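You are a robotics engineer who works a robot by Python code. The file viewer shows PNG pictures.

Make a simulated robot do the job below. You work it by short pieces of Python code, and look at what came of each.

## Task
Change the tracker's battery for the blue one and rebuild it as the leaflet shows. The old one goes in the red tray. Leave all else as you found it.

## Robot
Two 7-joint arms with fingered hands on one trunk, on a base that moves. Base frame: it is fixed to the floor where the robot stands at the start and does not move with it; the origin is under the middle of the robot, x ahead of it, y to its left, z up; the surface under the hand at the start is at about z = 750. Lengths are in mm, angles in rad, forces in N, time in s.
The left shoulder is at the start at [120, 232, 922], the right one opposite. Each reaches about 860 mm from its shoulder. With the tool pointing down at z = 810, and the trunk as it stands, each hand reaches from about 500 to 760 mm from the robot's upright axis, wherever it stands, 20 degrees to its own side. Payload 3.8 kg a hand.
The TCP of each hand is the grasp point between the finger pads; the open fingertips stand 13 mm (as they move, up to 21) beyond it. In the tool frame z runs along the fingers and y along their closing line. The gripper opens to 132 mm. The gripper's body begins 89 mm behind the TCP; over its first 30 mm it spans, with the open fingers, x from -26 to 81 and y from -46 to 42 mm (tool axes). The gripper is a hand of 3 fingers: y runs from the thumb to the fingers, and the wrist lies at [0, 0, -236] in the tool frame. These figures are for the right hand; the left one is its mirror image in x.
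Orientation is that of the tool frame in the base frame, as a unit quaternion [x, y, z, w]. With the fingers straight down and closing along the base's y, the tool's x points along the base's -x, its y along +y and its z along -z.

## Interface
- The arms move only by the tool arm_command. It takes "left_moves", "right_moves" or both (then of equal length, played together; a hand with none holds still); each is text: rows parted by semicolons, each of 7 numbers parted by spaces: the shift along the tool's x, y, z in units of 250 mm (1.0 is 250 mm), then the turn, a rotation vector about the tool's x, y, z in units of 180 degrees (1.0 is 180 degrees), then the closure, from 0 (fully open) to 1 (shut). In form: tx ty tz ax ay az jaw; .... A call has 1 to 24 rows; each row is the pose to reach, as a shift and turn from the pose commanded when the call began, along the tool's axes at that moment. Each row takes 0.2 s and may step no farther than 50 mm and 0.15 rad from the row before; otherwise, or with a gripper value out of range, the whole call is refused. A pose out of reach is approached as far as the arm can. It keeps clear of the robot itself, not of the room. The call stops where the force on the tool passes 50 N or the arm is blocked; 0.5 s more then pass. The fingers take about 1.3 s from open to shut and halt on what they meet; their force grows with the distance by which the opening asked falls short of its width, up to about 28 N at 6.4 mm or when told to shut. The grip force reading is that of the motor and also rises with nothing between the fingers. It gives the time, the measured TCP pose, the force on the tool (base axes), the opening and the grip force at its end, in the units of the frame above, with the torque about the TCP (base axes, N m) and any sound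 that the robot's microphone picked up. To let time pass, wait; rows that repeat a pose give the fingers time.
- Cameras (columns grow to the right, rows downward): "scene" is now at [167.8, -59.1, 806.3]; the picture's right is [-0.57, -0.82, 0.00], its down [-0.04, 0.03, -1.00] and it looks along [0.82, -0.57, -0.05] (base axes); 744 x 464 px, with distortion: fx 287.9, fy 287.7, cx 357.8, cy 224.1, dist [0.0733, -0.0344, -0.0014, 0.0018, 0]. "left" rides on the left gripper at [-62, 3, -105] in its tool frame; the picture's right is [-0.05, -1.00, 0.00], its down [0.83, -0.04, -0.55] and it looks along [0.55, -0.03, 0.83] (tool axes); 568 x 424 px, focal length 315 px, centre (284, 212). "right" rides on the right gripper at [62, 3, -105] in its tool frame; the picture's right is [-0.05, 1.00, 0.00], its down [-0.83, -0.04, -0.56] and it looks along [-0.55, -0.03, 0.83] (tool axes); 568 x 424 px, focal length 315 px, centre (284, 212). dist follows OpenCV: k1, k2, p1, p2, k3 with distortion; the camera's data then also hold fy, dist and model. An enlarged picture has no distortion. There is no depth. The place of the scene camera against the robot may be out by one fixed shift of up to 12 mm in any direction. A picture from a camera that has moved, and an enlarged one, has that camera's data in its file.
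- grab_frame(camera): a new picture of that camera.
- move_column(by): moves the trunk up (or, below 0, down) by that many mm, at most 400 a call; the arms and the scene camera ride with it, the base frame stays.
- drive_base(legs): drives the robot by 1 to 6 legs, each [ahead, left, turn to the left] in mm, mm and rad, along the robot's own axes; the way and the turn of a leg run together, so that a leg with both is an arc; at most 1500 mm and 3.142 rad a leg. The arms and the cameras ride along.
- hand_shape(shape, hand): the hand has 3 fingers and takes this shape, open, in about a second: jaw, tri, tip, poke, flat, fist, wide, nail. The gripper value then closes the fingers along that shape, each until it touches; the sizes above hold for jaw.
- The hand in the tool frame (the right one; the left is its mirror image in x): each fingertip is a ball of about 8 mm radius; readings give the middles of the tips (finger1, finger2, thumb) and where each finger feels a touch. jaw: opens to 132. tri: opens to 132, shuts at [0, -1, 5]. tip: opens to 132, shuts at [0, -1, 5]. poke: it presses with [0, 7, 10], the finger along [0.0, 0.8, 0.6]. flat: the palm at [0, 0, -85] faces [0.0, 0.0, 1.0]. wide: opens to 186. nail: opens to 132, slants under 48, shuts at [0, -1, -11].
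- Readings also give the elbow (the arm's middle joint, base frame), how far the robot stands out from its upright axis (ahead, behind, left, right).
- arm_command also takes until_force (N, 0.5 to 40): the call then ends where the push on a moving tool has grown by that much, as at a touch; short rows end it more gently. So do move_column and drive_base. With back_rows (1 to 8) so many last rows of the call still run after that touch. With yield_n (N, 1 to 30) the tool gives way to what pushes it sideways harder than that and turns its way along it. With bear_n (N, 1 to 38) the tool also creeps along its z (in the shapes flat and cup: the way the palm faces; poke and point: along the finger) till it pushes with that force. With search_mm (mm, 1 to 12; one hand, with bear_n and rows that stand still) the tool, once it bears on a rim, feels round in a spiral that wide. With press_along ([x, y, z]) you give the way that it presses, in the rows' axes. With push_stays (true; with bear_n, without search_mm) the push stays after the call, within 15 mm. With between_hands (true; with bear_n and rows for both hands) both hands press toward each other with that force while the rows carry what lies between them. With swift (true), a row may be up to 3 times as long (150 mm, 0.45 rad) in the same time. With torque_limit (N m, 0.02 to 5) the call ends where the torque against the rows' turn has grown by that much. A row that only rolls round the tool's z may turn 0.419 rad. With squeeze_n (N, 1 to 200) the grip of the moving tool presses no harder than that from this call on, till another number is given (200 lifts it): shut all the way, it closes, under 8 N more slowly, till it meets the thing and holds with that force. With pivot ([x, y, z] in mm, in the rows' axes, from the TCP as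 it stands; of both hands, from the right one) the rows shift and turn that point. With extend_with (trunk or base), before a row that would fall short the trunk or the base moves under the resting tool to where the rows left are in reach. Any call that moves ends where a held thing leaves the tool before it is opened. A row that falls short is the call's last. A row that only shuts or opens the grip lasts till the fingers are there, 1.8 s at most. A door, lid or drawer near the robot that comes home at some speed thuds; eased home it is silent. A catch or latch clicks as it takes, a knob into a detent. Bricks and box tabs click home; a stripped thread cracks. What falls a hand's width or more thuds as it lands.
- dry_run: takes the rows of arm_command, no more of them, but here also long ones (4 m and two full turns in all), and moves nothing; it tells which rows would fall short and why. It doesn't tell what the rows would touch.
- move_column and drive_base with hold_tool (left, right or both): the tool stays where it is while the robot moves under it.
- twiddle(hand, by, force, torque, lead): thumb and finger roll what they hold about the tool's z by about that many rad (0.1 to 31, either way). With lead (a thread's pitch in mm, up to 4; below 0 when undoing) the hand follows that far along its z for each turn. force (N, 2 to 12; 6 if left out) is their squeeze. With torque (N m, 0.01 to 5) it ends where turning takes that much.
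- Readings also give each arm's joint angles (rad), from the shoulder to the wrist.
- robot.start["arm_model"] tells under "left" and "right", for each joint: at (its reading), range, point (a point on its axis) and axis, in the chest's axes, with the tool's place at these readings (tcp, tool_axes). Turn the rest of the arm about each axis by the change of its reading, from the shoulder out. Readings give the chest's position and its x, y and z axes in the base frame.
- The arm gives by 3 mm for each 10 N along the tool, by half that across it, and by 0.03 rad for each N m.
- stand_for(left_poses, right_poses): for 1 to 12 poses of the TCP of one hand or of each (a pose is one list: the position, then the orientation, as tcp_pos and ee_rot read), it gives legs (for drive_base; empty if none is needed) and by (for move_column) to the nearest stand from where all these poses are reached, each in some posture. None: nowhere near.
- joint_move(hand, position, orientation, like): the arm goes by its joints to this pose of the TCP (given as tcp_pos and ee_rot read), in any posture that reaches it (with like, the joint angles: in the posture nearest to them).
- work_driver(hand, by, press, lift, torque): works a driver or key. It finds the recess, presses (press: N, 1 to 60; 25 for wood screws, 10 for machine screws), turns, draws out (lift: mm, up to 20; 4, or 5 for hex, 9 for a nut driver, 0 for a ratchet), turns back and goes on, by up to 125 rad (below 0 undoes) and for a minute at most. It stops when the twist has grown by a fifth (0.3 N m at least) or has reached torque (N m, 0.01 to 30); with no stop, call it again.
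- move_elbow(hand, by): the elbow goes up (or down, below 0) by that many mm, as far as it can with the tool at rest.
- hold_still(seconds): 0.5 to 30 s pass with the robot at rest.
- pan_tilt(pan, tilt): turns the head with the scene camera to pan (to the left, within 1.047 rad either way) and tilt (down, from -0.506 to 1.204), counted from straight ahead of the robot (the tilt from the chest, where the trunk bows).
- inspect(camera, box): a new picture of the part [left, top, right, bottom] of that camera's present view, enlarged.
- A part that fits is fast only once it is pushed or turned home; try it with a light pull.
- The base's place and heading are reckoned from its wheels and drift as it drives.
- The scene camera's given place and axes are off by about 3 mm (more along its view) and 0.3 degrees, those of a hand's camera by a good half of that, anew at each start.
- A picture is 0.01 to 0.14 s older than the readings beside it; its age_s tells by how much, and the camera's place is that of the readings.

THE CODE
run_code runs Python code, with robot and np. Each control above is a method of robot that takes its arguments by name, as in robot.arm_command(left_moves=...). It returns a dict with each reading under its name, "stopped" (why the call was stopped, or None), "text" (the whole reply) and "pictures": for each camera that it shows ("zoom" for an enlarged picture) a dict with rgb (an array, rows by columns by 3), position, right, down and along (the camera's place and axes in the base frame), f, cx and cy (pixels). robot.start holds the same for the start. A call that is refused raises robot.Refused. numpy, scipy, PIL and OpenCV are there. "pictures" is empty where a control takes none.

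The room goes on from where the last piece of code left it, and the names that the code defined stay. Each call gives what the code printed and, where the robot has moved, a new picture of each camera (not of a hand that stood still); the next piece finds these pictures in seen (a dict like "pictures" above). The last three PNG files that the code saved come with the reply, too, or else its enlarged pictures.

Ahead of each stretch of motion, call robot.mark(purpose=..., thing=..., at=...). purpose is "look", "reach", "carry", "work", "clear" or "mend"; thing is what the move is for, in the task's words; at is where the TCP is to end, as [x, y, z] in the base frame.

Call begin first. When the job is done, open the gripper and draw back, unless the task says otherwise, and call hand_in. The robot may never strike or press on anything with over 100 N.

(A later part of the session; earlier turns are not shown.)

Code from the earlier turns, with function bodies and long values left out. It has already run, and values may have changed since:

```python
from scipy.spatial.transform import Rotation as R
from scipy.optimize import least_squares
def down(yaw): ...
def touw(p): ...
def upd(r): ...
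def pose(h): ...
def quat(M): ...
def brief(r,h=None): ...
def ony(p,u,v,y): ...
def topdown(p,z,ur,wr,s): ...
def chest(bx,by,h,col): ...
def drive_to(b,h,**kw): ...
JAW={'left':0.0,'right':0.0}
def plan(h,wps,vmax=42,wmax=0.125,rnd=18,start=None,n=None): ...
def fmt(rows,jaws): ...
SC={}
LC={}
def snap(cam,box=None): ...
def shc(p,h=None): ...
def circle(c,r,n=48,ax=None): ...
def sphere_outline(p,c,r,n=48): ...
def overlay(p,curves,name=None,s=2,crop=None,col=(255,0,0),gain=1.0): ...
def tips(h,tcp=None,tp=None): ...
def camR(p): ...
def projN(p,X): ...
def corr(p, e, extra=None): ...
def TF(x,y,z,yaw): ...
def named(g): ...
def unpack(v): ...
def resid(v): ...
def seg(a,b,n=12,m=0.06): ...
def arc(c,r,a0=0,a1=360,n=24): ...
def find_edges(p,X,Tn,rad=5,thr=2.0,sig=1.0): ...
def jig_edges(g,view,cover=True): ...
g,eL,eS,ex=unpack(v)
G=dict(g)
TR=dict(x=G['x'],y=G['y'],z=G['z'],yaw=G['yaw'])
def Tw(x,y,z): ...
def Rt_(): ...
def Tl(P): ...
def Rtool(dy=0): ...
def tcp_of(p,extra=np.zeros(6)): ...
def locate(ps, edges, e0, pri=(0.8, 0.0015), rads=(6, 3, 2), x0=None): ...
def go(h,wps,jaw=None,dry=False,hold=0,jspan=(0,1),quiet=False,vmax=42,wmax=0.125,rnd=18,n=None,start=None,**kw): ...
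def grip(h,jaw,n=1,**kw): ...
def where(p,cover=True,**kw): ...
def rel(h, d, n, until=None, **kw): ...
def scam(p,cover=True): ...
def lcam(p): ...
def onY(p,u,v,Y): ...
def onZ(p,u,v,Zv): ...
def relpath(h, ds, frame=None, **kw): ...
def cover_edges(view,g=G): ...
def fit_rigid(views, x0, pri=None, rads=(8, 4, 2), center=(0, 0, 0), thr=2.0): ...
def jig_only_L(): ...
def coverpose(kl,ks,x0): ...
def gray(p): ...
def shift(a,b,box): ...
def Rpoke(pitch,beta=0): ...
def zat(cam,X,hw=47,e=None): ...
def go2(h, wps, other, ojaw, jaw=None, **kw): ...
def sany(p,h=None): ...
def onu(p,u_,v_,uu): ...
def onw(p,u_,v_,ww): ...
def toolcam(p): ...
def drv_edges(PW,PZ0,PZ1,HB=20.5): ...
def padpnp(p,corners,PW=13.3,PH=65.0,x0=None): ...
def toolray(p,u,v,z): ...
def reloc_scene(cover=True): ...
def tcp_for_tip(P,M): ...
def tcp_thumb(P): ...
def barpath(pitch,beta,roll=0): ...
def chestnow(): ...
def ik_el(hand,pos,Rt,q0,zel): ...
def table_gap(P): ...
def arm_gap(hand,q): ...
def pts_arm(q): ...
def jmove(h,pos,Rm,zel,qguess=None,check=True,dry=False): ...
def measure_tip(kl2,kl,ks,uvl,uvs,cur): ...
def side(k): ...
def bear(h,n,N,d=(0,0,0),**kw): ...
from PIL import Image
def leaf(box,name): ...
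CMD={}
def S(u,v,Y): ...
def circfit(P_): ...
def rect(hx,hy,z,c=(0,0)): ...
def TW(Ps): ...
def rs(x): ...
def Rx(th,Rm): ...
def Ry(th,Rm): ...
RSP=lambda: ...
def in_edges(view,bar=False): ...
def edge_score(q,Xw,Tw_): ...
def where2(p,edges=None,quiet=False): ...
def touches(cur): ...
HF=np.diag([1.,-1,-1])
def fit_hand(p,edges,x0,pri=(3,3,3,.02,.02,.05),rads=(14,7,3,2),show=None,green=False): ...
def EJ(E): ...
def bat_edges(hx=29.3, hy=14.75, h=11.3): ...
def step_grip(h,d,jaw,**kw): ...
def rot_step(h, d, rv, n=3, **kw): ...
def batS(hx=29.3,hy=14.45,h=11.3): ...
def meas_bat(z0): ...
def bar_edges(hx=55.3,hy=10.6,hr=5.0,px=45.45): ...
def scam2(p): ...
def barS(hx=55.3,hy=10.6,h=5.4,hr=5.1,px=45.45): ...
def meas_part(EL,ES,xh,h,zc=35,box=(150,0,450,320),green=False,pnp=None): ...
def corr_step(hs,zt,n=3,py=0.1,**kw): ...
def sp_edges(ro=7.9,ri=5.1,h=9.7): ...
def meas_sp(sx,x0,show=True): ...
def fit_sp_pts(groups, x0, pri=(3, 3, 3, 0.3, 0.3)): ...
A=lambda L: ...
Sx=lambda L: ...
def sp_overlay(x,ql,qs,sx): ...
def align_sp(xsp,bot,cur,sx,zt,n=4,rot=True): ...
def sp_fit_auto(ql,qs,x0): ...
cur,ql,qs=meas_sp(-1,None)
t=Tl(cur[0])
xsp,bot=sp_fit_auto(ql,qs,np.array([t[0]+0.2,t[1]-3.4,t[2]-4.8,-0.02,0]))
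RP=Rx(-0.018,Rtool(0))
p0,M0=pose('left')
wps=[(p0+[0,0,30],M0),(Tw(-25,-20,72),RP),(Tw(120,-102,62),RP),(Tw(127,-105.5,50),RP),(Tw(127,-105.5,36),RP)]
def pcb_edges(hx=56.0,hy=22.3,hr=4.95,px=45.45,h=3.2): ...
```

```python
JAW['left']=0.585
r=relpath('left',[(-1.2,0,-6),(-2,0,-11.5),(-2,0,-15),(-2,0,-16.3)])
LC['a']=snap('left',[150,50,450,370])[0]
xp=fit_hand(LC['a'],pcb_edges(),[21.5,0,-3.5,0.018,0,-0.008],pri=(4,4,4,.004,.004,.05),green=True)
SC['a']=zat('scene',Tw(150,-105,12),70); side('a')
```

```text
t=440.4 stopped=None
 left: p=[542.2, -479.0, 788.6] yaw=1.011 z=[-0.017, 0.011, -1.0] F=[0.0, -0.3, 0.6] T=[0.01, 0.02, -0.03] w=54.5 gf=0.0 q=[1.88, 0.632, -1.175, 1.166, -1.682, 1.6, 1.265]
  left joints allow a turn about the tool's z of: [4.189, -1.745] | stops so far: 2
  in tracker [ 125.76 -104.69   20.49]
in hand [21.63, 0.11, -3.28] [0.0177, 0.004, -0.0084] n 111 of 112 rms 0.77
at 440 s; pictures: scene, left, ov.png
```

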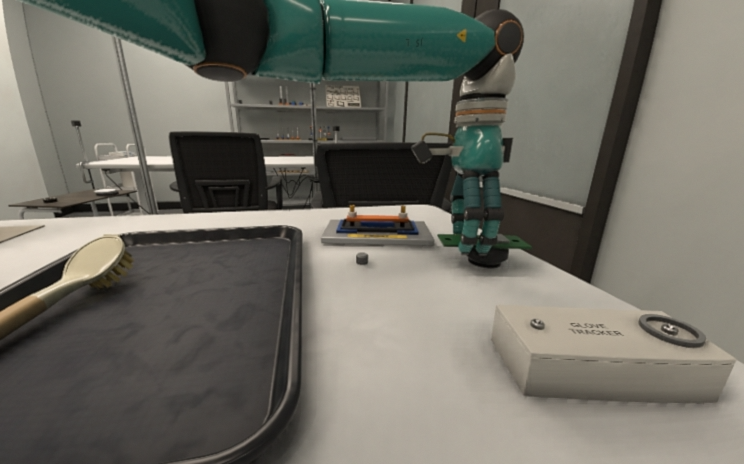

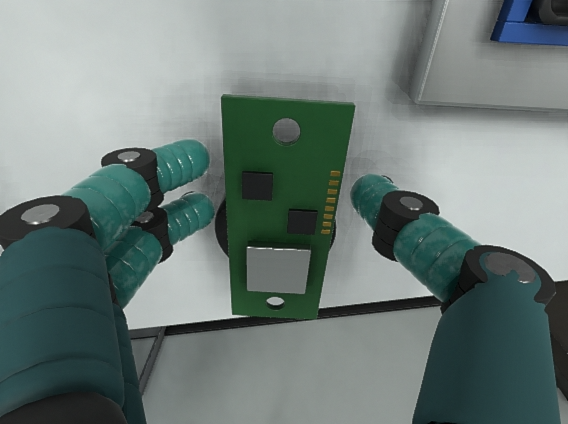

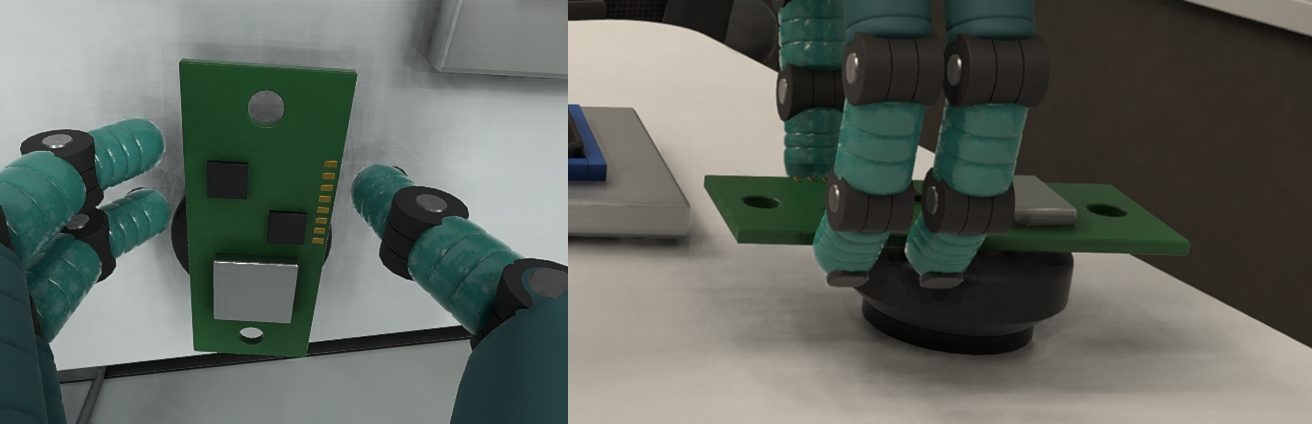

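```python
r=grip('left',0.85,squeeze_n=7)
LC['a']=snap('left',[150,50,450,370])[0]
xp=fit_hand(LC['a'],pcb_edges(),xp,pri=(4,4,4,.02,.02,.05),green=True,rads=(8,4,2))
if all(t is not None for t in r.get('left_touch',[None])) and r['left_grip_width']>39:
    robot.mark(purpose='carry',thing='green board',at=Tw(-21.6,0,37).tolist())
    p0,M0=pose('left')
    wps=[(p0+[0,0,28],RP),(Tw(80,-80,66),RP),(Tw(-16,-5,68),RP),(Tw(-21.6,-0.3,53),RP)]
    r=go('left',wps,vmax=26,hold=1)
    LC['a']=snap('left',[150,50,450,370])[0]
    xp=fit_hand(LC['a'],pcb_edges(),xp,pri=(4,4,4,.02,.02,.05),green=True,rads=(8,4,2))
    def pcbS(hx=56.0,hy=22.3,h=3.2,hr=4.95,px=45.45):
        return EJ([seg((-hx,-hy+.2,-h),(-hx,-hy+.2,0),3,.3),seg((hx,-hy+.2,-h),(hx,-hy+.2,0),3,.3),seg((-hx,-hy,-h),(-45,-hy,-h),5,.1),seg((3,-hy,-h),(hx,-hy,-h),16),seg((-hx,hy-.1,0),(-45,hy-.1,0),5,.1),seg((34,hy-.1,0),(hx,hy-.1,0),8),seg((-hx,-hy,0),(-hx,hy,0),8,.1),seg((hx,-hy,0),(hx,hy,0),8,.1),arc((-px,0,0),hr,100,260,n=10),arc((px,0,0),hr,n=16)])
    x,hs,cur=meas_part(pcb_edges(),pcbS(),xp,3.2,green=True,box=(150,20,450,340))
    im=Image.open('ov.png'); im.resize((1500,int(im.size[1]*1500/im.size[0]))).save('ov.png')
```

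```text
t=441.5 stopped=None
 left: p=[542.3, -479.0, 788.9] yaw=1.010 z=[-0.019, 0.01, -1.0] F=[-0.3, 0.1, -0.4] T=[0.01, 0.0, -0.01] w=41.7 gf=7.4 q=[1.88, 0.632, -1.175, 1.166, -1.682, 1.6, 1.265]
  left_touch: [[-11.7, 23.2, 6.1], [11.9, 22.1, 6.2], [-0.5, -23.6, 4.0]] | left joints allow a turn about the tool's z of: [4.189, -1.745] | stops so far: 2
  tips [[-12.2, 29.2, 6.6], [11.7, 28.8, 4.6], [-0.7, -28.8, 3.7]]
in hand [21.65, -0.28, -3.24] [0.0241, 0.0079, -0.0024] n 104 of 112 rms 0.79
t=444.3 stopped=None
 left: p=[708.3, -409.9, 820.3] yaw=1.010 z=[-0.019, 0.01, -1.0] F=[0.0, -0.1, -0.3] T=[0.06, -0.01, 0.02] w=41.6 gf=6.8 q=[1.862, 0.888, -1.131, 1.012, -1.639, 1.639, 0.866]
  left_touch: [[-11.4, 23.0, 6.4], [10.5, 22.5, 7.9], [0.1, -23.2, 3.0]] | left joints allow a turn about the tool's z of: [3.84, -2.094] | stops so far: 2
  err [-0.59 -0.38 -0.81] [0.0004, 0.004, -0.0008] in tracker [-20.96  -0.59  52.19] tips [[-12.2, 29.2, 6.6], [11.7, 28.8, 4.6], [-0.7, -28.8, 3.7]] chest z 1051.0
in hand [21.44, -0.25, -4.46] [0.0374, 0.0456, -0.0035] n 109 of 112 rms 0.55
PnP tcp [-20.82  -0.55  55.06] rot [-0.0211, -0.0027, 0.0006] | cam-read [-21.61  -0.32  52.69] | read [-20.96  -0.59  52.19] | n 78 score 75 rms 0.32
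fit [0.89, -0.97, 50.08] [0.0341, 0.0401, -0.0056] n [110, 75] rms 0.77
holes (underside) [array([-44.65,  -0.64,  48.71]), array([46.18, -1.08, 45.07])]
at 444 s; pictures: scene, left, ov.png
```

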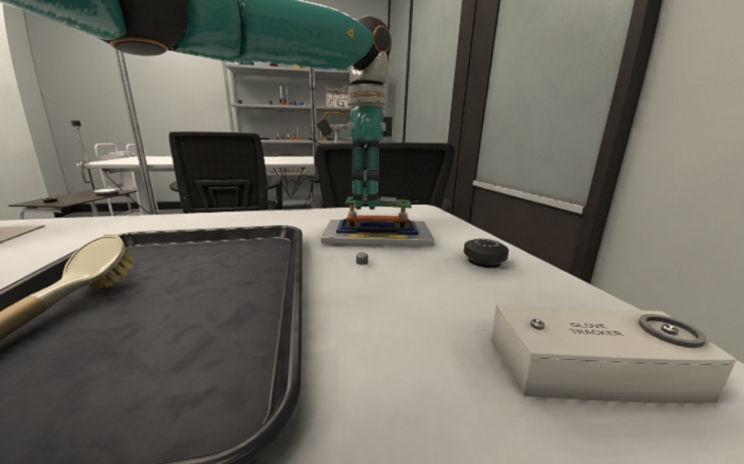

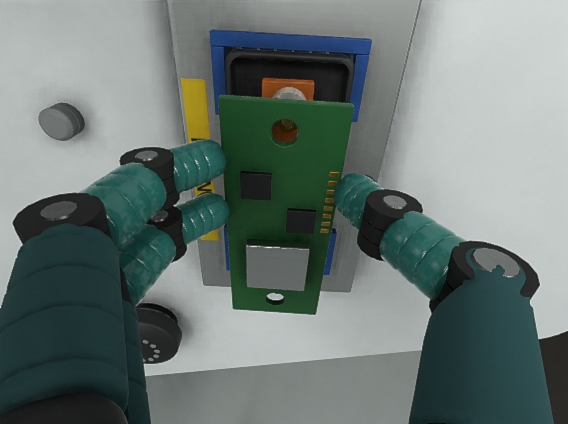

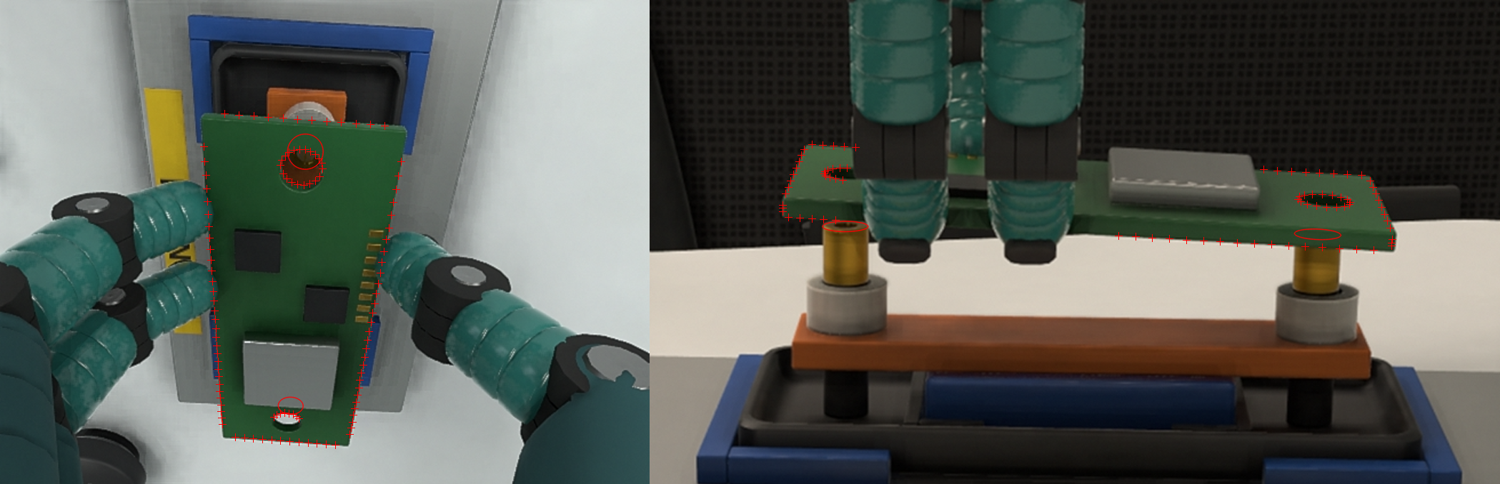

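```python
def align_part(x,cur,zt,n=4,k=1.0,py=0.1,px=0.0,**kw):
    rv=-np.array(x[3:6])*k; t=Tl(cur[0]); v=R.from_rotvec(rv).as_matrix()@(t-x[:3]); d=np.array([px,py,zt])+v-t; print('d',d,'rv',rv)
    return rot_step('left',d,rv,n=n,**kw)
r=align_part(x,cur,46.8,k=0.92)
x,hs,cur=meas_part(pcb_edges(),pcbS(),np.array([21.6,-0.3,-4.7,0.05,0.043,-0.005]),3.2,green=True,box=(150,20,450,340))
im=Image.open('ov.png'); im.resize((1500,int(im.size[1]*1500/im.size[0]))).save('ov.png')
```

```text
d [-1.07  1.1  -4.1 ] rv [-0.03 -0.04  0.01]
t=445.6 stopped=None
 left: p=[709.5, -408.5, 817.9] yaw=1.017 z=[-0.056, -0.002, -0.998] F=[0.1, -0.1, 0.4] T=[-0.02, 0.01, 0.01] w=41.6 gf=7.0 q=[1.852, 0.883, -1.115, 0.976, -1.613, 1.635, 0.838]
  left_touch: [[-12.1, 23.2, 6.3], [11.1, 22.4, 7.1], [0.1, -23.7, 3.3]] | left joints allow a turn about the tool's z of: [3.84, -2.094] | stops so far: 2
  in tracker [-22.79  -0.32  49.79] F [0.  0.1 0.4]
PnP tcp [-21.09  -0.06  51.22] rot [-0.0501, -0.0309, 0.0063] | cam-read [-22.    -0.66  50.76] | read [-22.79  -0.32  49.79] | n 78 score 74 rms 0.33
fit [0.7, -0.5, 46.94] [0.0062, 0.0119, 0.0023] n [107, 81] rms 0.83
holes (underside) [array([-44.79,  -0.58,  44.28]), array([46.1 , -0.37, 43.2 ])]
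at 446 s; pictures: scene, left, ov.png
```

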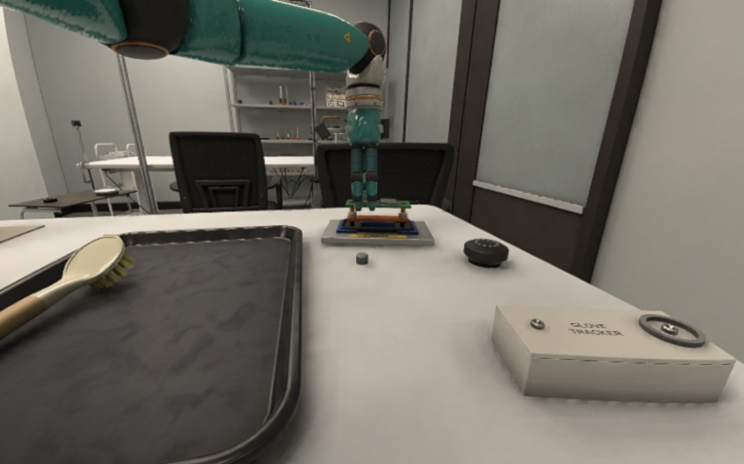

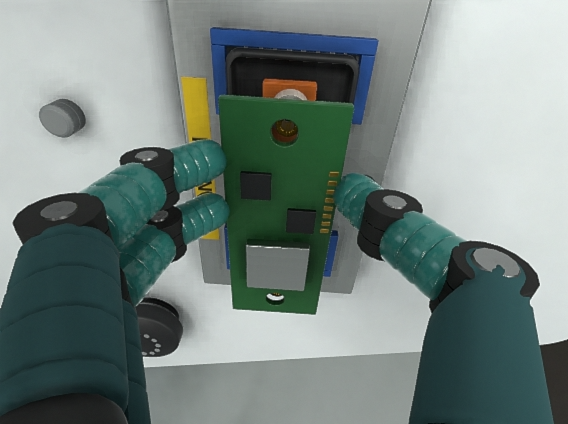

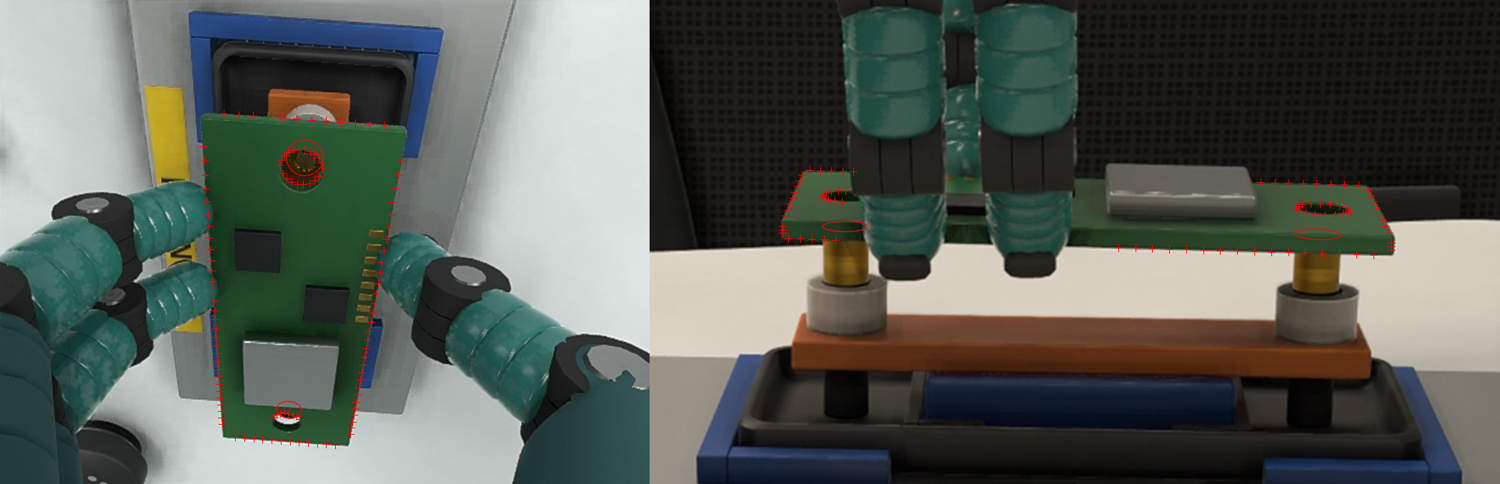

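```python
r=relpath('left',[(-0.5,0.45,-0.5),(-0.65,0.6,-1.2),(-0.65,0.6,-2.2),(-0.65,0.6,-3.2),(-0.65,0.6,-4.2)],until_force=2.2)
x,hs,cur=meas_part(pcb_edges(),pcbS(),np.array([21.6,-0.3,-4.7,0.05,0.035,-0.005]),3.2,green=True,box=(150,20,450,340))
im=Image.open('ov.png'); im.resize((1500,int(im.size[1]*1500/im.size[0]))).save('ov.png')
```

```text
t=447.0 stopped=None
 left: p=[710.1, -410.7, 814.4] yaw=1.017 z=[-0.056, -0.002, -0.998] F=[-0.4, 0.7, -0.5] T=[0.01, -0.04, 0.0] w=41.3 gf=6.7 q=[1.847, 0.88, -1.117, 0.97, -1.614, 1.628, 0.833]
  left_touch: [[-12.2, 23.2, 6.4], [10.6, 23.3, 6.8], [0.3, -23.4, 4.4]] | left joints allow a turn about the tool's z of: [3.84, -2.094] | stops so far: 2
  in tracker [-21.24   1.36  46.29]
PnP tcp [-21.53   0.87  47.71] rot [-0.0499, -0.0315, 0.0063] | cam-read [-22.97   0.25  45.5 ] | read [-21.24   1.36  46.29] | n 76 score 72 rms 0.34
fit [0.29, 0.44, 43.43] [0.0056, 0.0124, 0.0011] n [110, 79] rms 0.83
holes (underside) [array([-45.2 ,   0.41,  40.79]), array([45.7 ,  0.51, 39.66])]
at 447 s; pictures: scene, left, ov.png
```

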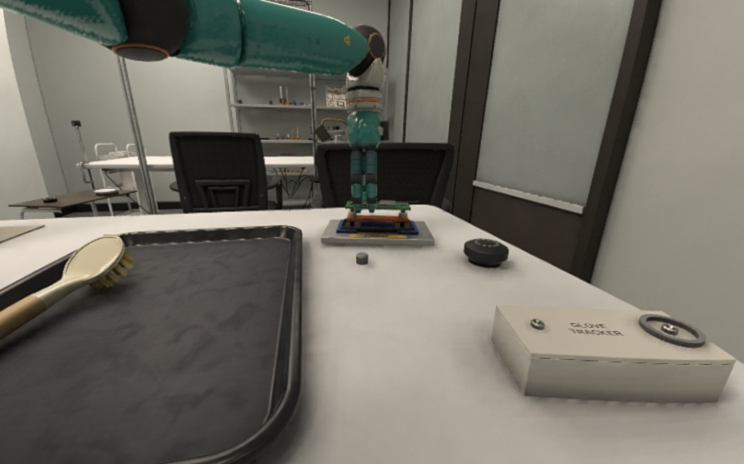

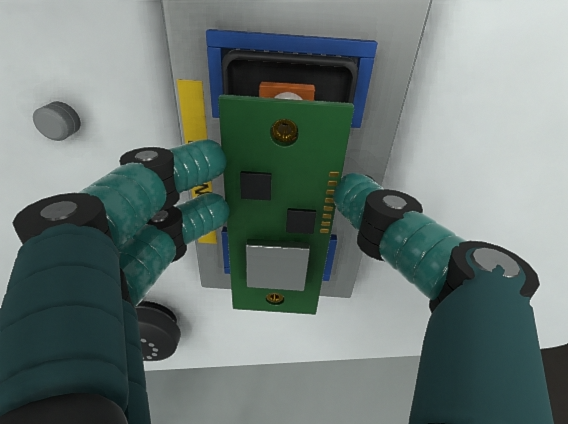

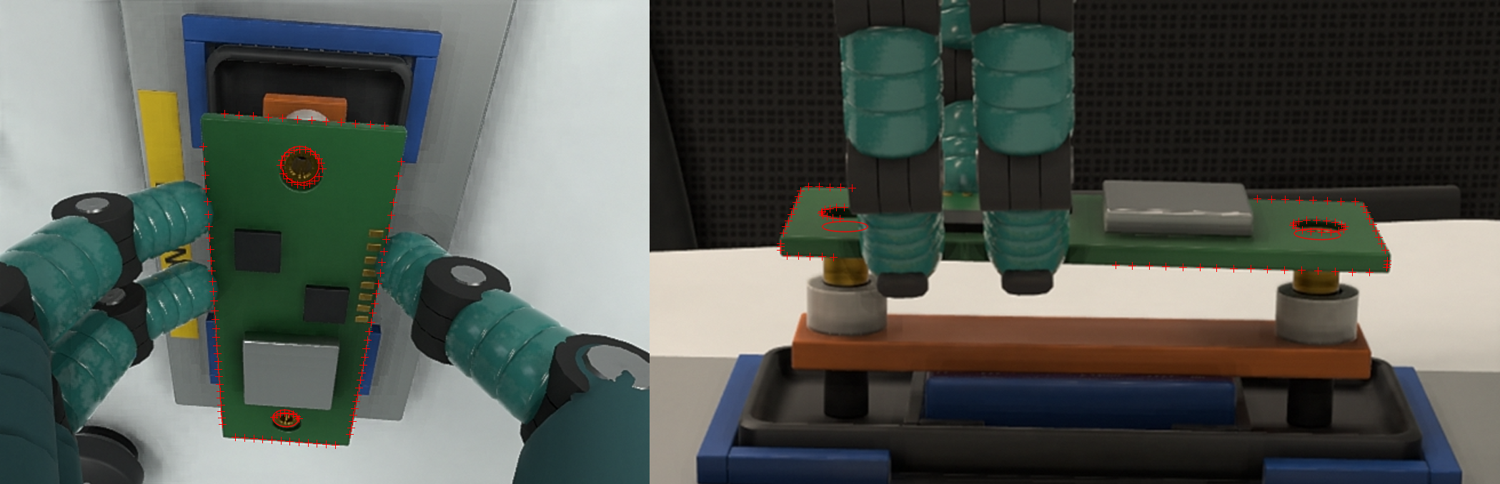

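```python
r=relpath('left',[(-0.2,-0.2,-2),(-0.2,-0.3,-4.5),(-0.2,-0.3,-7),(-0.2,-0.3,-8.8),(-0.2,-0.3,-10.2),(-0.2,-0.3,-11)],until_force=2.2)
x,hs,cur=meas_part(pcb_edges(),pcbS(),np.array([21.6,-0.3,-4.5,0.05,0.032,-0.005]),3.2,green=True,box=(150,20,450,340))
if max(h_[2] for h_ in hs)<32.2:
    robot.mark(purpose='clear',thing='green board',at=Tw(-21,0,65).tolist())
    r=grip('left',0.58)
SC['b']=zat('scene',Tw(0,0,28),46); LC['b']=snap('left',[150,20,450,340])[0]; side('b')
```

```text
t=449.0 stopped=stopped in row 6 (left hand): the force on the tool changed by as much as was asked; the commanded pose now lies on the row's line, as far along as the tool got
 left: p=[710.1, -408.7, 803.6] yaw=1.017 z=[-0.056, -0.002, -0.998] F=[-0.1, -0.1, 0.8] T=[-0.01, 0.0, -0.03] w=41.0 gf=6.9 q=[1.831, 0.88, -1.121, 0.974, -1.62, 1.613, 0.833]
  left_touch: [[-11.5, 22.8, 4.2], [10.8, 23.4, 6.1], [0.4, -22.6, 4.7]] | left joints allow a turn about the tool's z of: [3.84, -2.094] | stops so far: 2 | stopped in row 6 (left hand): the force on the tool changed by as much as was asked; the commanded pose now lies on the row's line, as far along as the tool got
  in tracker [-22.94   0.29  35.49]
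PnP tcp [-22.31   0.48  37.93] rot [-0.0489, -0.0316, 0.006] | cam-read [-23.32   0.52  35.92] | read [-22.94   0.29  35.49] | n 76 score 73 rms 0.34
fit [-0.54, 0.51, 34.31] [-0.0118, -0.0008, 0.0003] n [100, 74] rms 0.93
holes (underside) [array([-45.98,   0.46,  31.08]), array([44.92,  0.49, 31.15])]
t=450.2 stopped=None
 left: p=[710.2, -408.7, 803.1] yaw=1.017 z=[-0.056, -0.002, -0.998] F=[0.7, -0.4, -0.1] T=[-0.02, 0.0, 0.0] w=54.2 gf=0.0 q=[1.831, 0.878, -1.121, 0.974, -1.62, 1.613, 0.833]
  left joints allow a turn about the tool's z of: [3.84, -2.094] | stops so far: 2
  tips [[-11.5, 34.8, 4.9], [11.8, 34.9, 5.6], [-0.5, -36.6, 5.3]]
at 450 s; pictures: scene, left, ov.png
```

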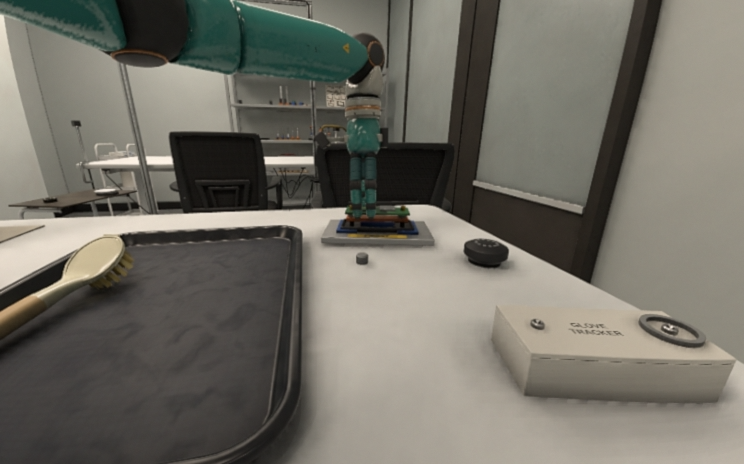

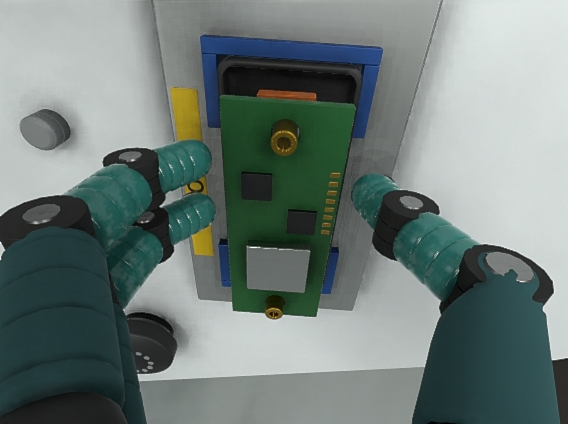

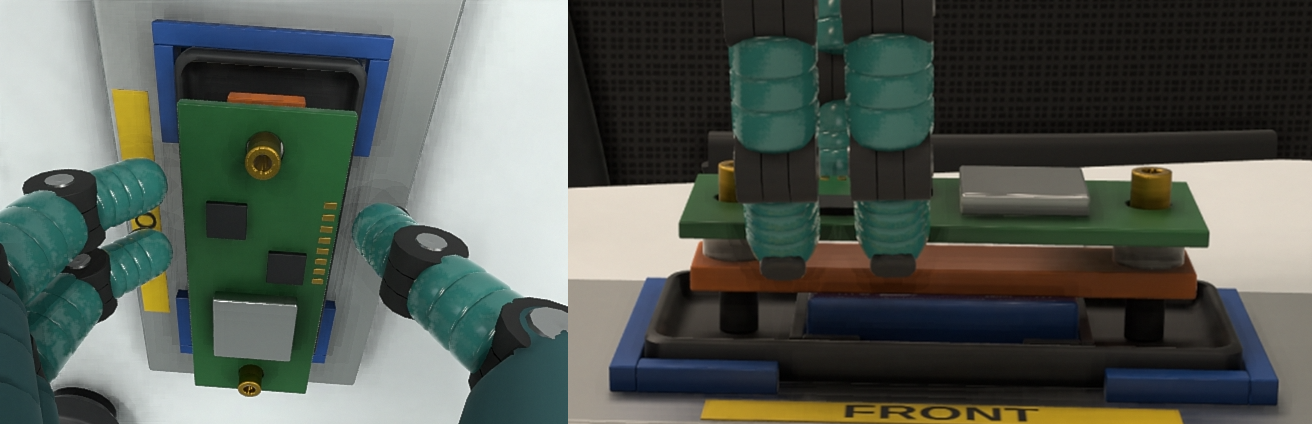

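```python
robot.mark(purpose='reach',thing='cover',at=Tw(166,-310,15).tolist())
CMD['left']=None; p0,M0=pose('left')
wps=[(p0+[0,0,30],M0),(Tw(5,-50,78),Rtool(0)),(Tw(155,-290,72),Rtool(0)),(Tw(166,-310,58),Rtool(0)),(Tw(166,-310,40),Rtool(0))]
r=go('left',wps,jaw=0.44,jspan=(0.2,0.7),vmax=38,hold=1)
def cov_edges(cx=64.05,cy=28.3,h=35.6):
    return EJ([seg((-cx,-cy,-0.1),(cx,-cy,-0.1),34),seg((-cx,cy,-0.1),(cx,cy,-0.1),34),seg((cx,-cy,-0.1),(cx,-14,-0.1),4,.15),seg((cx,14,-0.1),(cx,cy,-0.1),4,.15),seg((-cx,-cy,-h),(-cx,cy,-h),12,.1)])
LC['a']=snap('left',[130,0,470,340])[0]
xc=fit_hand(LC['a'],cov_edges(),[-0.7,0,-21.5,0,0,0],pri=(3,4,3,.004,.004,.05),show='ov.png')
# posts in the scene picture, for the cover's aim
SC['posts']=zat('scene',Tw(0,0,28),46)
```

```text
t=453.4 stopped=None
 left: p=[348.6, -403.4, 809.6] yaw=1.008 z=[-0.003, -0.004, -1.0] F=[-0.4, 0.0, -0.4] T=[-0.02, 0.03, 0.0] w=72.4 gf=0.1 q=[1.899, 0.543, -1.183, 1.773, -1.676, 1.67, 1.955]
  left joints allow a turn about the tool's z of: [4.887, -1.047] | stops so far: 2
  err [1.76 0.74 1.49] [-0.0037, 0.0025, -0.0035] in tracker [ 164.44 -308.9    41.49] tips [[-12.6, 44.6, 5.0], [12.0, 44.4, 5.4], [0.4, -46.0, 4.0]] chest z 1051.0
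in hand [-1.5, 0.22, -22.53] [0.0002, 0.0003, 0.0022] n 72 of 88 rms 0.46
at 453 s; pictures: scene, left, ov.png
```

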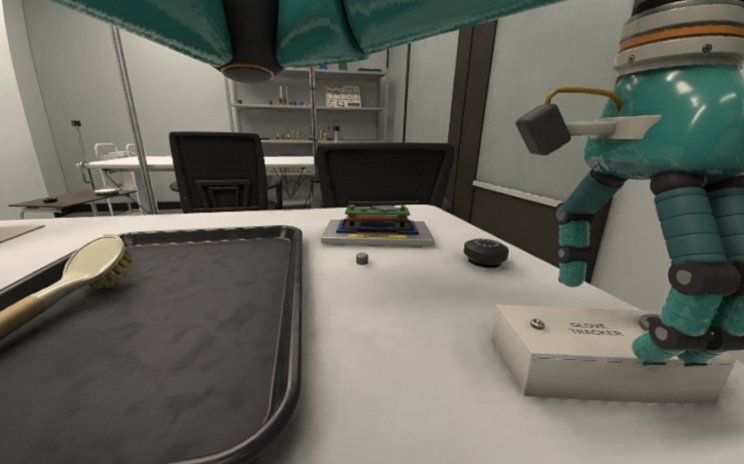

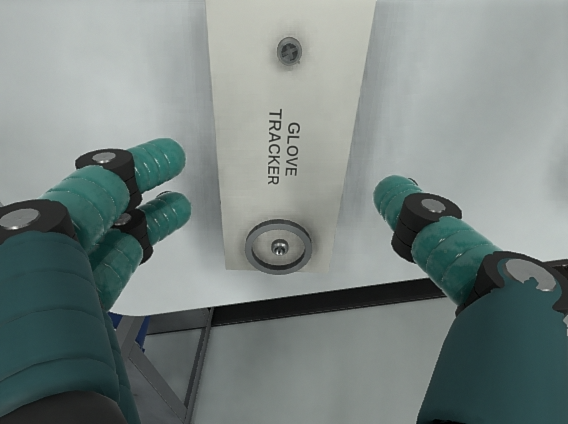

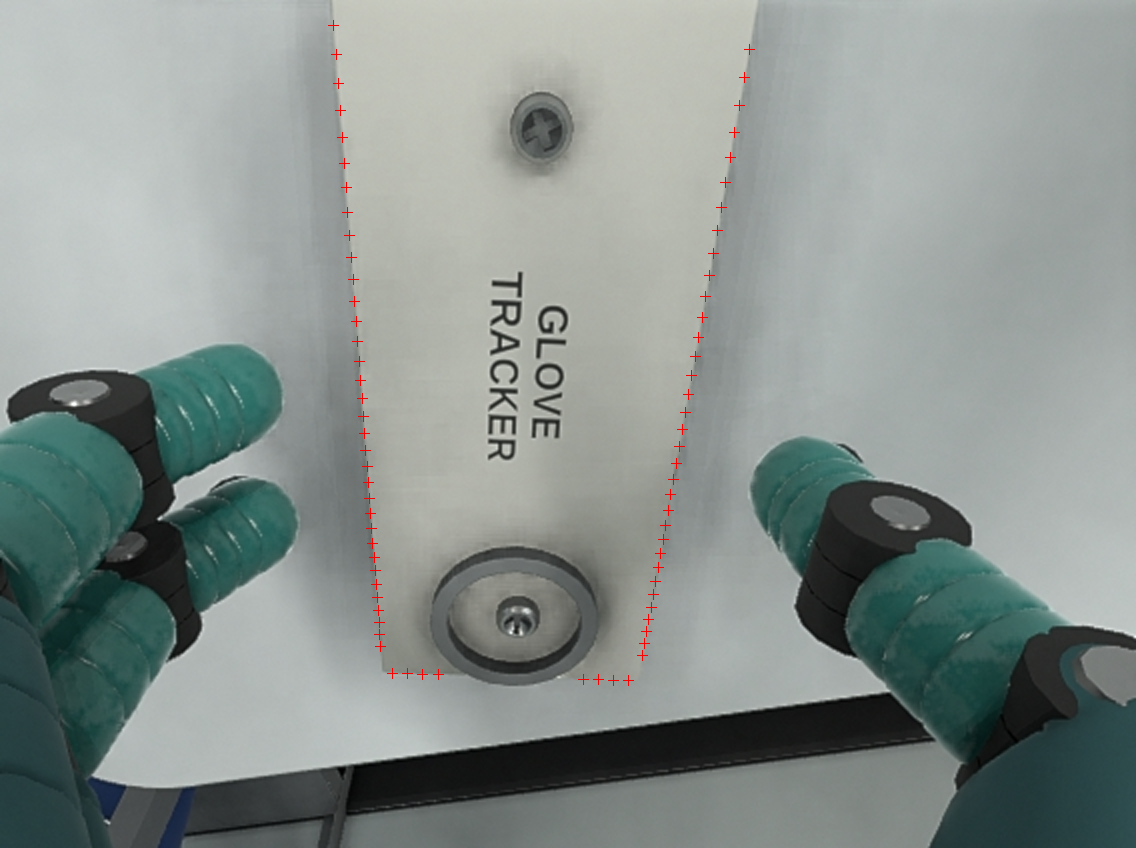

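```python
JAW['left']=0.50
r=relpath('left',[(-0.5,0,-8),(-1,0,-17),(-1,0,-23.5),(-1,0,-26)])
r=grip('left',0.80,squeeze_n=10)
LC['a']=snap('left',[130,0,470,340])[0]
xc=fit_hand(LC['a'],cov_edges(),[-0.7,0,3.7,0,0,0],pri=(3,4,3,.01,.01,.05))
if all(t is not None for t in r.get('left_touch',[None])) and r['left_grip_width']>50:
    robot.mark(purpose='carry',thing='cover',at=Tw(0.7,0,42).tolist())
    p0,M0=pose('left')
    wps=[(p0+[0,0,40],Rtool(0)),(Tw(110,-215,84),Rtool(0)),(Tw(6,-14,90),Rtool(0)),(Tw(0.7,0,76),Rtool(0))]
    r=go('left',wps,vmax=32,hold=1)
    LC['a']=snap('left',[130,0,470,340])[0]
    xc=fit_hand(LC['a'],cov_edges(),xc,pri=(3,4,3,.01,.01,.05))
    SC['a']=zat('scene',Tw(0,0,45),62); side('a')
```

```text
t=454.5 stopped=None
 left: p=[346.5, -404.9, 786.6] yaw=1.008 z=[-0.003, -0.006, -1.0] F=[-0.2, 0.0, -0.1] T=[-0.01, -0.01, 0.0] w=65.7 gf=0.0 q=[1.861, 0.534, -1.215, 1.765, -1.721, 1.635, 1.946]
  left joints allow a turn about the tool's z of: [4.887, -1.047] | stops so far: 2
  in tracker [ 166.82 -309.88   18.49]
t=455.5 stopped=None
 left: p=[346.8, -404.7, 786.7] yaw=1.008 z=[-0.003, -0.004, -1.0] F=[-0.9, 0.8, -0.2] T=[0.0, -0.03, -0.03] w=53.3 gf=9.7 q=[1.861, 0.534, -1.215, 1.765, -1.721, 1.637, 1.946]
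  left_touch: [[-11.4, 28.8, 4.9], [10.7, 28.6, 5.0], [-0.3, -29.4, 4.5]] | left joints allow a turn about the tool's z of: [4.887, -1.047] | stops so far: 2
  tips [[-12.0, 34.8, 5.6], [12.1, 35.4, 5.0], [0.2, -35.5, 4.7]]
in hand [-2.53, 0.12, 2.49] [0.0014, -0.0021, 0.0028] n 58 of 88 rms 0.61
t=459.1 stopped=None
 left: p=[697.0, -427.9, 845.5] yaw=1.008 z=[-0.004, -0.005, -1.0] F=[0.0, 0.2, 0.3] T=[-0.02, 0.03, 0.0] w=53.3 gf=9.8 q=[1.909, 0.845, -1.11, 0.979, -1.66, 1.674, 0.881]
  left_touch: [[-11.6, 29.2, 5.1], [11.0, 29.2, 4.4], [0.3, -28.6, 4.3]] | left joints allow a turn about the tool's z of: [3.84, -2.094] | stops so far: 2
  err [-0.31  0.68  1.39] [-0.0047, 0.0043, -0.0035] in tracker [ 0.29 -0.62 77.39] tips [[-12.0, 34.8, 5.6], [12.1, 35.4, 5.0], [-0.6, -36.1, 3.3]] chest z 1051.0
in hand [-2.35, 0.24, 2.78] [0.0054, -0.0064, 0.0027] n 64 of 88 rms 0.35
at 459 s; pictures: scene, left, ov.png
```

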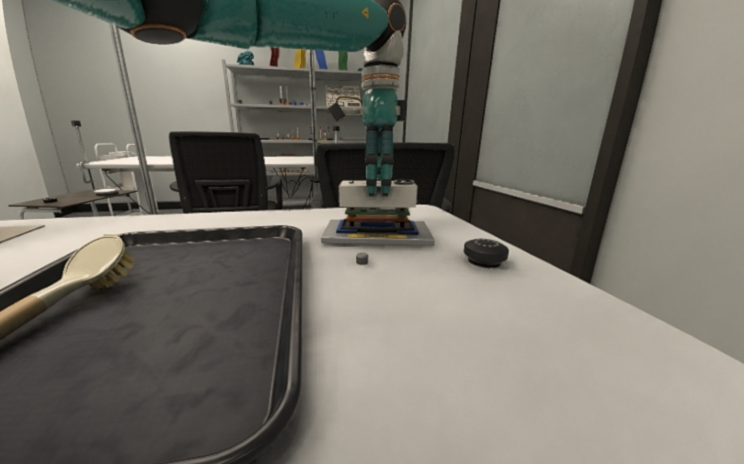

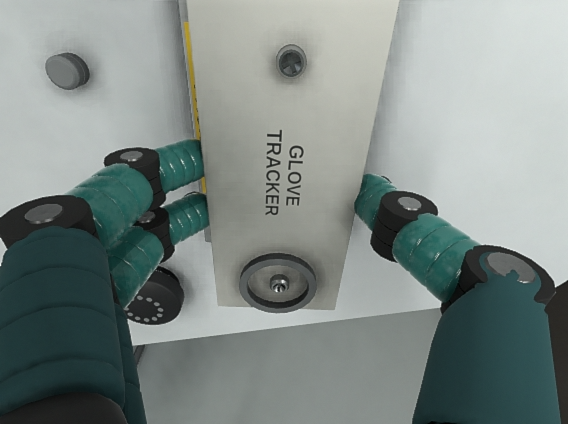

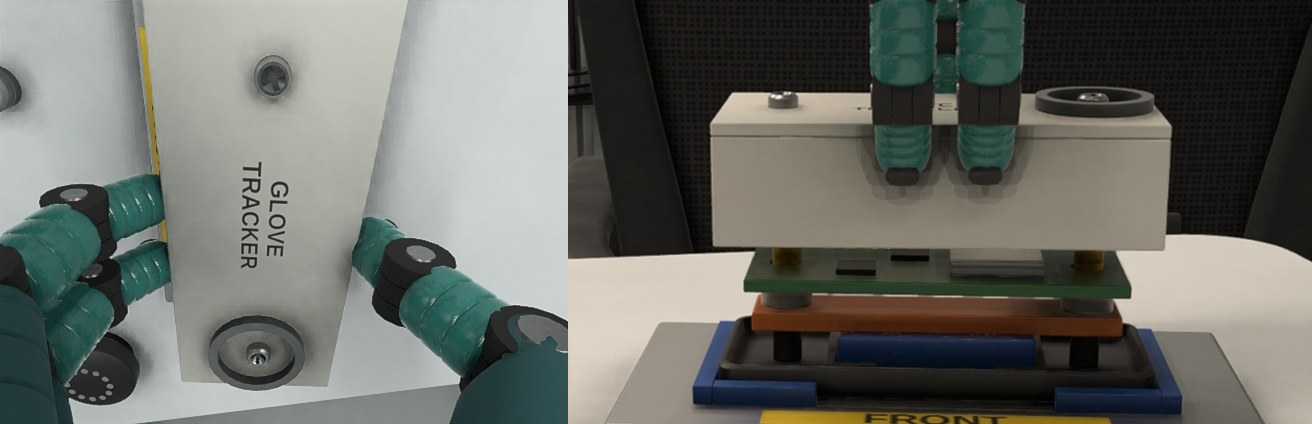

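```python
def covS(cx=64.05,cy=28.3,h=35.6):
    return EJ([seg((-cx,-cy,-h),(cx,-cy,-h),24),seg((-cx,-cy,-h),(-cx,-cy,0),14),seg((cx,-cy,-h),(cx,-cy,0),14),seg((-35,cy,0),(-25,cy,0),4),seg((-cx,cy,0),(-52,cy,0),4),seg((-cx,-cy,0),(-cx,cy,0),6),seg((-cx,-cy,-3.2),(-25,-cy,-3.2),8),seg((25,-cy,-3.2),(cx,-cy,-3.2),8)])
def jigL_vis(ys=True):
    lx,l0=G['lx'],G['ly0']; E=[seg((-lx,l0,0),(lx,l0,0),40,.02),seg((-lx,l0,0),(-lx,l0+3,0),3,.2)]
    return EJ(E+JX)
JX=[]
def joint_fit(pL,qs,EL,ES,EJL,x0,rads=(10,5,2.5,2),pri=(3,3,3,.02,.02,.03),cpri=(3,0.002)):
    x=np.r_[x0,np.zeros(6)]; x00=x.copy(); pr=np.r_[pri,[cpri[0]]*3,[cpri[1]]*3]; O=np.array([TR['x'],TR['y'],TR['z']]); F=Rt_()
    def W(x,X): return (X@R.from_rotvec(x[3:6]).as_matrix().T+x[:3])@F.T+O
    Jw=EJL[0]@F.T+O; Jt=EJL[1]@F.T
    # start the hand camera where the part's own picture puts it
    for rad in rads:
        Rr=F@R.from_rotvec(x[3:6]).as_matrix(); ql=corr(pL,eL,x[6:])
        o1=find_edges(ql,W(x,EL[0]),EL[1]@Rr.T,rad); o2=find_edges(qs,W(x,ES[0]),ES[1]@Rr.T,rad); o3=find_edges(ql,Jw,Jt,min(rad,5))
        def rs(x):
            ql=corr(pL,eL,x[6:]); out=[]
            for q,Xw,(m,nv,ok) in ((ql,W(x,EL[0]),o1),(qs,W(x,ES[0]),o2),(ql,Jw,o3)):
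                e=((projN(q,Xw)-m)*nv).sum(1)[ok]/max(0.6,rad/4); out+=list(np.sign(e)*np.sqrt(np.log1p(e*e))*0.6)
            return np.r_[out,(x-x00)/pr]
        f=least_squares(rs,x,x_scale=np.r_[[1]*3,[0.01]*3,[1]*3,[0.002]*3]); x=f.x
    pL['x']=x[6:]; cur=tcp_of(pL,x[6:]); ql=lcam(pL)
    print('part',x[:3].round(2).tolist(),x[3:6].round(4).tolist(),'tcp',Tl(cur[0]),'n',[int(o[2].sum()) for o in (o1,o2,o3)],'rms',round(float(np.sqrt(np.mean(f.fun[:-12]**2))/0.6),2))
    a=overlay(ql,list(W(x,EL[0]))+list(Jw),None,s=1.15); b=overlay(qs,list(W(x,ES[0])),None,s=1.15); Image.fromarray(np.hstack([a,b[:a.shape[0]]])).save('ov.png')
    return x[:6],cur
def meas_cov(xc,zc=35):
    pL=snap('left',[130,0,470,340])[0]; LC['a']=pL; SC['a']=zat('scene',Tw(0,0,zc),58)
    x_,n_,rms=locate([SC['a']],jig_edges(G,'S',False),eS,pri=(1.0,0.001),rads=(8,4,2)); SC['a']['x']=x_; qs=corr(SC['a'],eS,x_)
    p_,M_=tcp_of(pL); Rh=Rt_().T@M_@HF; t=Tl(p_)+Rh@xc[:3]; rv=R.from_matrix(Rh@R.from_rotvec(xc[3:]).as_matrix()).as_rotvec()
    x,cur=joint_fit(pL,qs,cov_edges(),covS(),jigL_vis(),np.r_[t,rv],rads=(14,8,4,2.5,2))
    return x,cur,qs
x,cur,qs=meas_cov(xc,45)
# where the posts are now, against the jig
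p=SC['posts']; x_,n_,rms=locate([p],jig_edges(G,'S',False),eS,pri=(1.0,0.001),rads=(8,4,2)); q=corr(p,eS,x_)
for sx in (-1,1):
    E=EJ([seg((sx*45.45+s*4.4,0,35.5),(sx*45.45+s*4.4,0,40.5),6) for s in (-1,1)]); fit_rigid([(q,E)],np.zeros(6),pri=[2,.01,.01,1e-4,1e-4,1e-4],rads=(5,3,2))
```

```text
part [-0.7, -1.91, 82.04] [0.0063, -0.0077, 0.0006] tcp [ 1.09 -2.16 79.4 ] n [64, 82, 33] rms 0.49
fit [-0.14, -0.0, 0.0] [0.0, -0.0, 0.0] n [3] rms 0.69
fit [0.04, 0.0, 0.0] [-0.0, 0.0, 0.0] n [4] rms 0.23
at 459 s; pictures: ov.png
```

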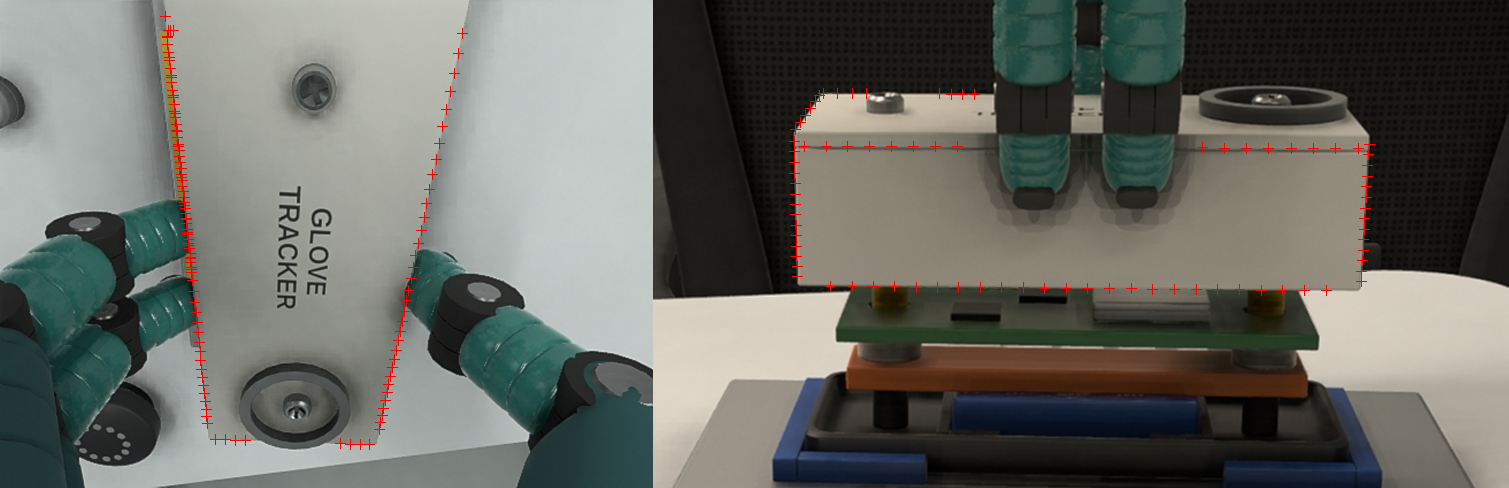

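```python
r=rot_step('left',(0.6,1.0,-25.2),(-0.005,0.006,0),n=6,until_force=3)
def jigL_vis():
    lx,l0=G['lx'],G['ly0']; return EJ([seg((-lx,l0,0),(lx,l0,0),40,.02),seg((-lx,l0,0),(-lx,l0+5,0),4,.2)])
x,cur,qs=meas_cov(xc,35)
z=snap('left',[150,0,260,110])[0]; z['x']=LC['a']['x']; overlay(lcam(z),[TW(np.array([(-G['lx'],G['ly1'],0),(-G['lx'],G['ly0'],0),(G['lx'],G['ly0'],0)]))],'ov2.png',s=1.3)
```

```text
t=460.7 stopped=None
 left: p=[697.4, -429.5, 819.7] yaw=1.008 z=[-0.008, 0.007, -1.0] F=[0.7, -0.6, -0.7] T=[0.0, -0.01, 0.0] w=53.3 gf=10.0 q=[1.88, 0.819, -1.124, 0.948, -1.672, 1.641, 0.866]
  left_touch: [[-12.1, 28.7, 5.0], [10.7, 29.3, 5.1], [-0.6, -28.7, 4.4]] | left joints allow a turn about the tool's z of: [3.84, -2.094] | stops so far: 2
  in tracker [ 1.43  0.57 51.59] F [ 0.1  0.9 -0.7]
part [-0.3, 1.67, 56.14] [-0.0014, 0.0024, 0.0003] tcp [ 1.13  1.41 53.48] n [64, 82, 28] rms 0.6
at 461 s; pictures: scene, left, ov.png, ov2.png
```

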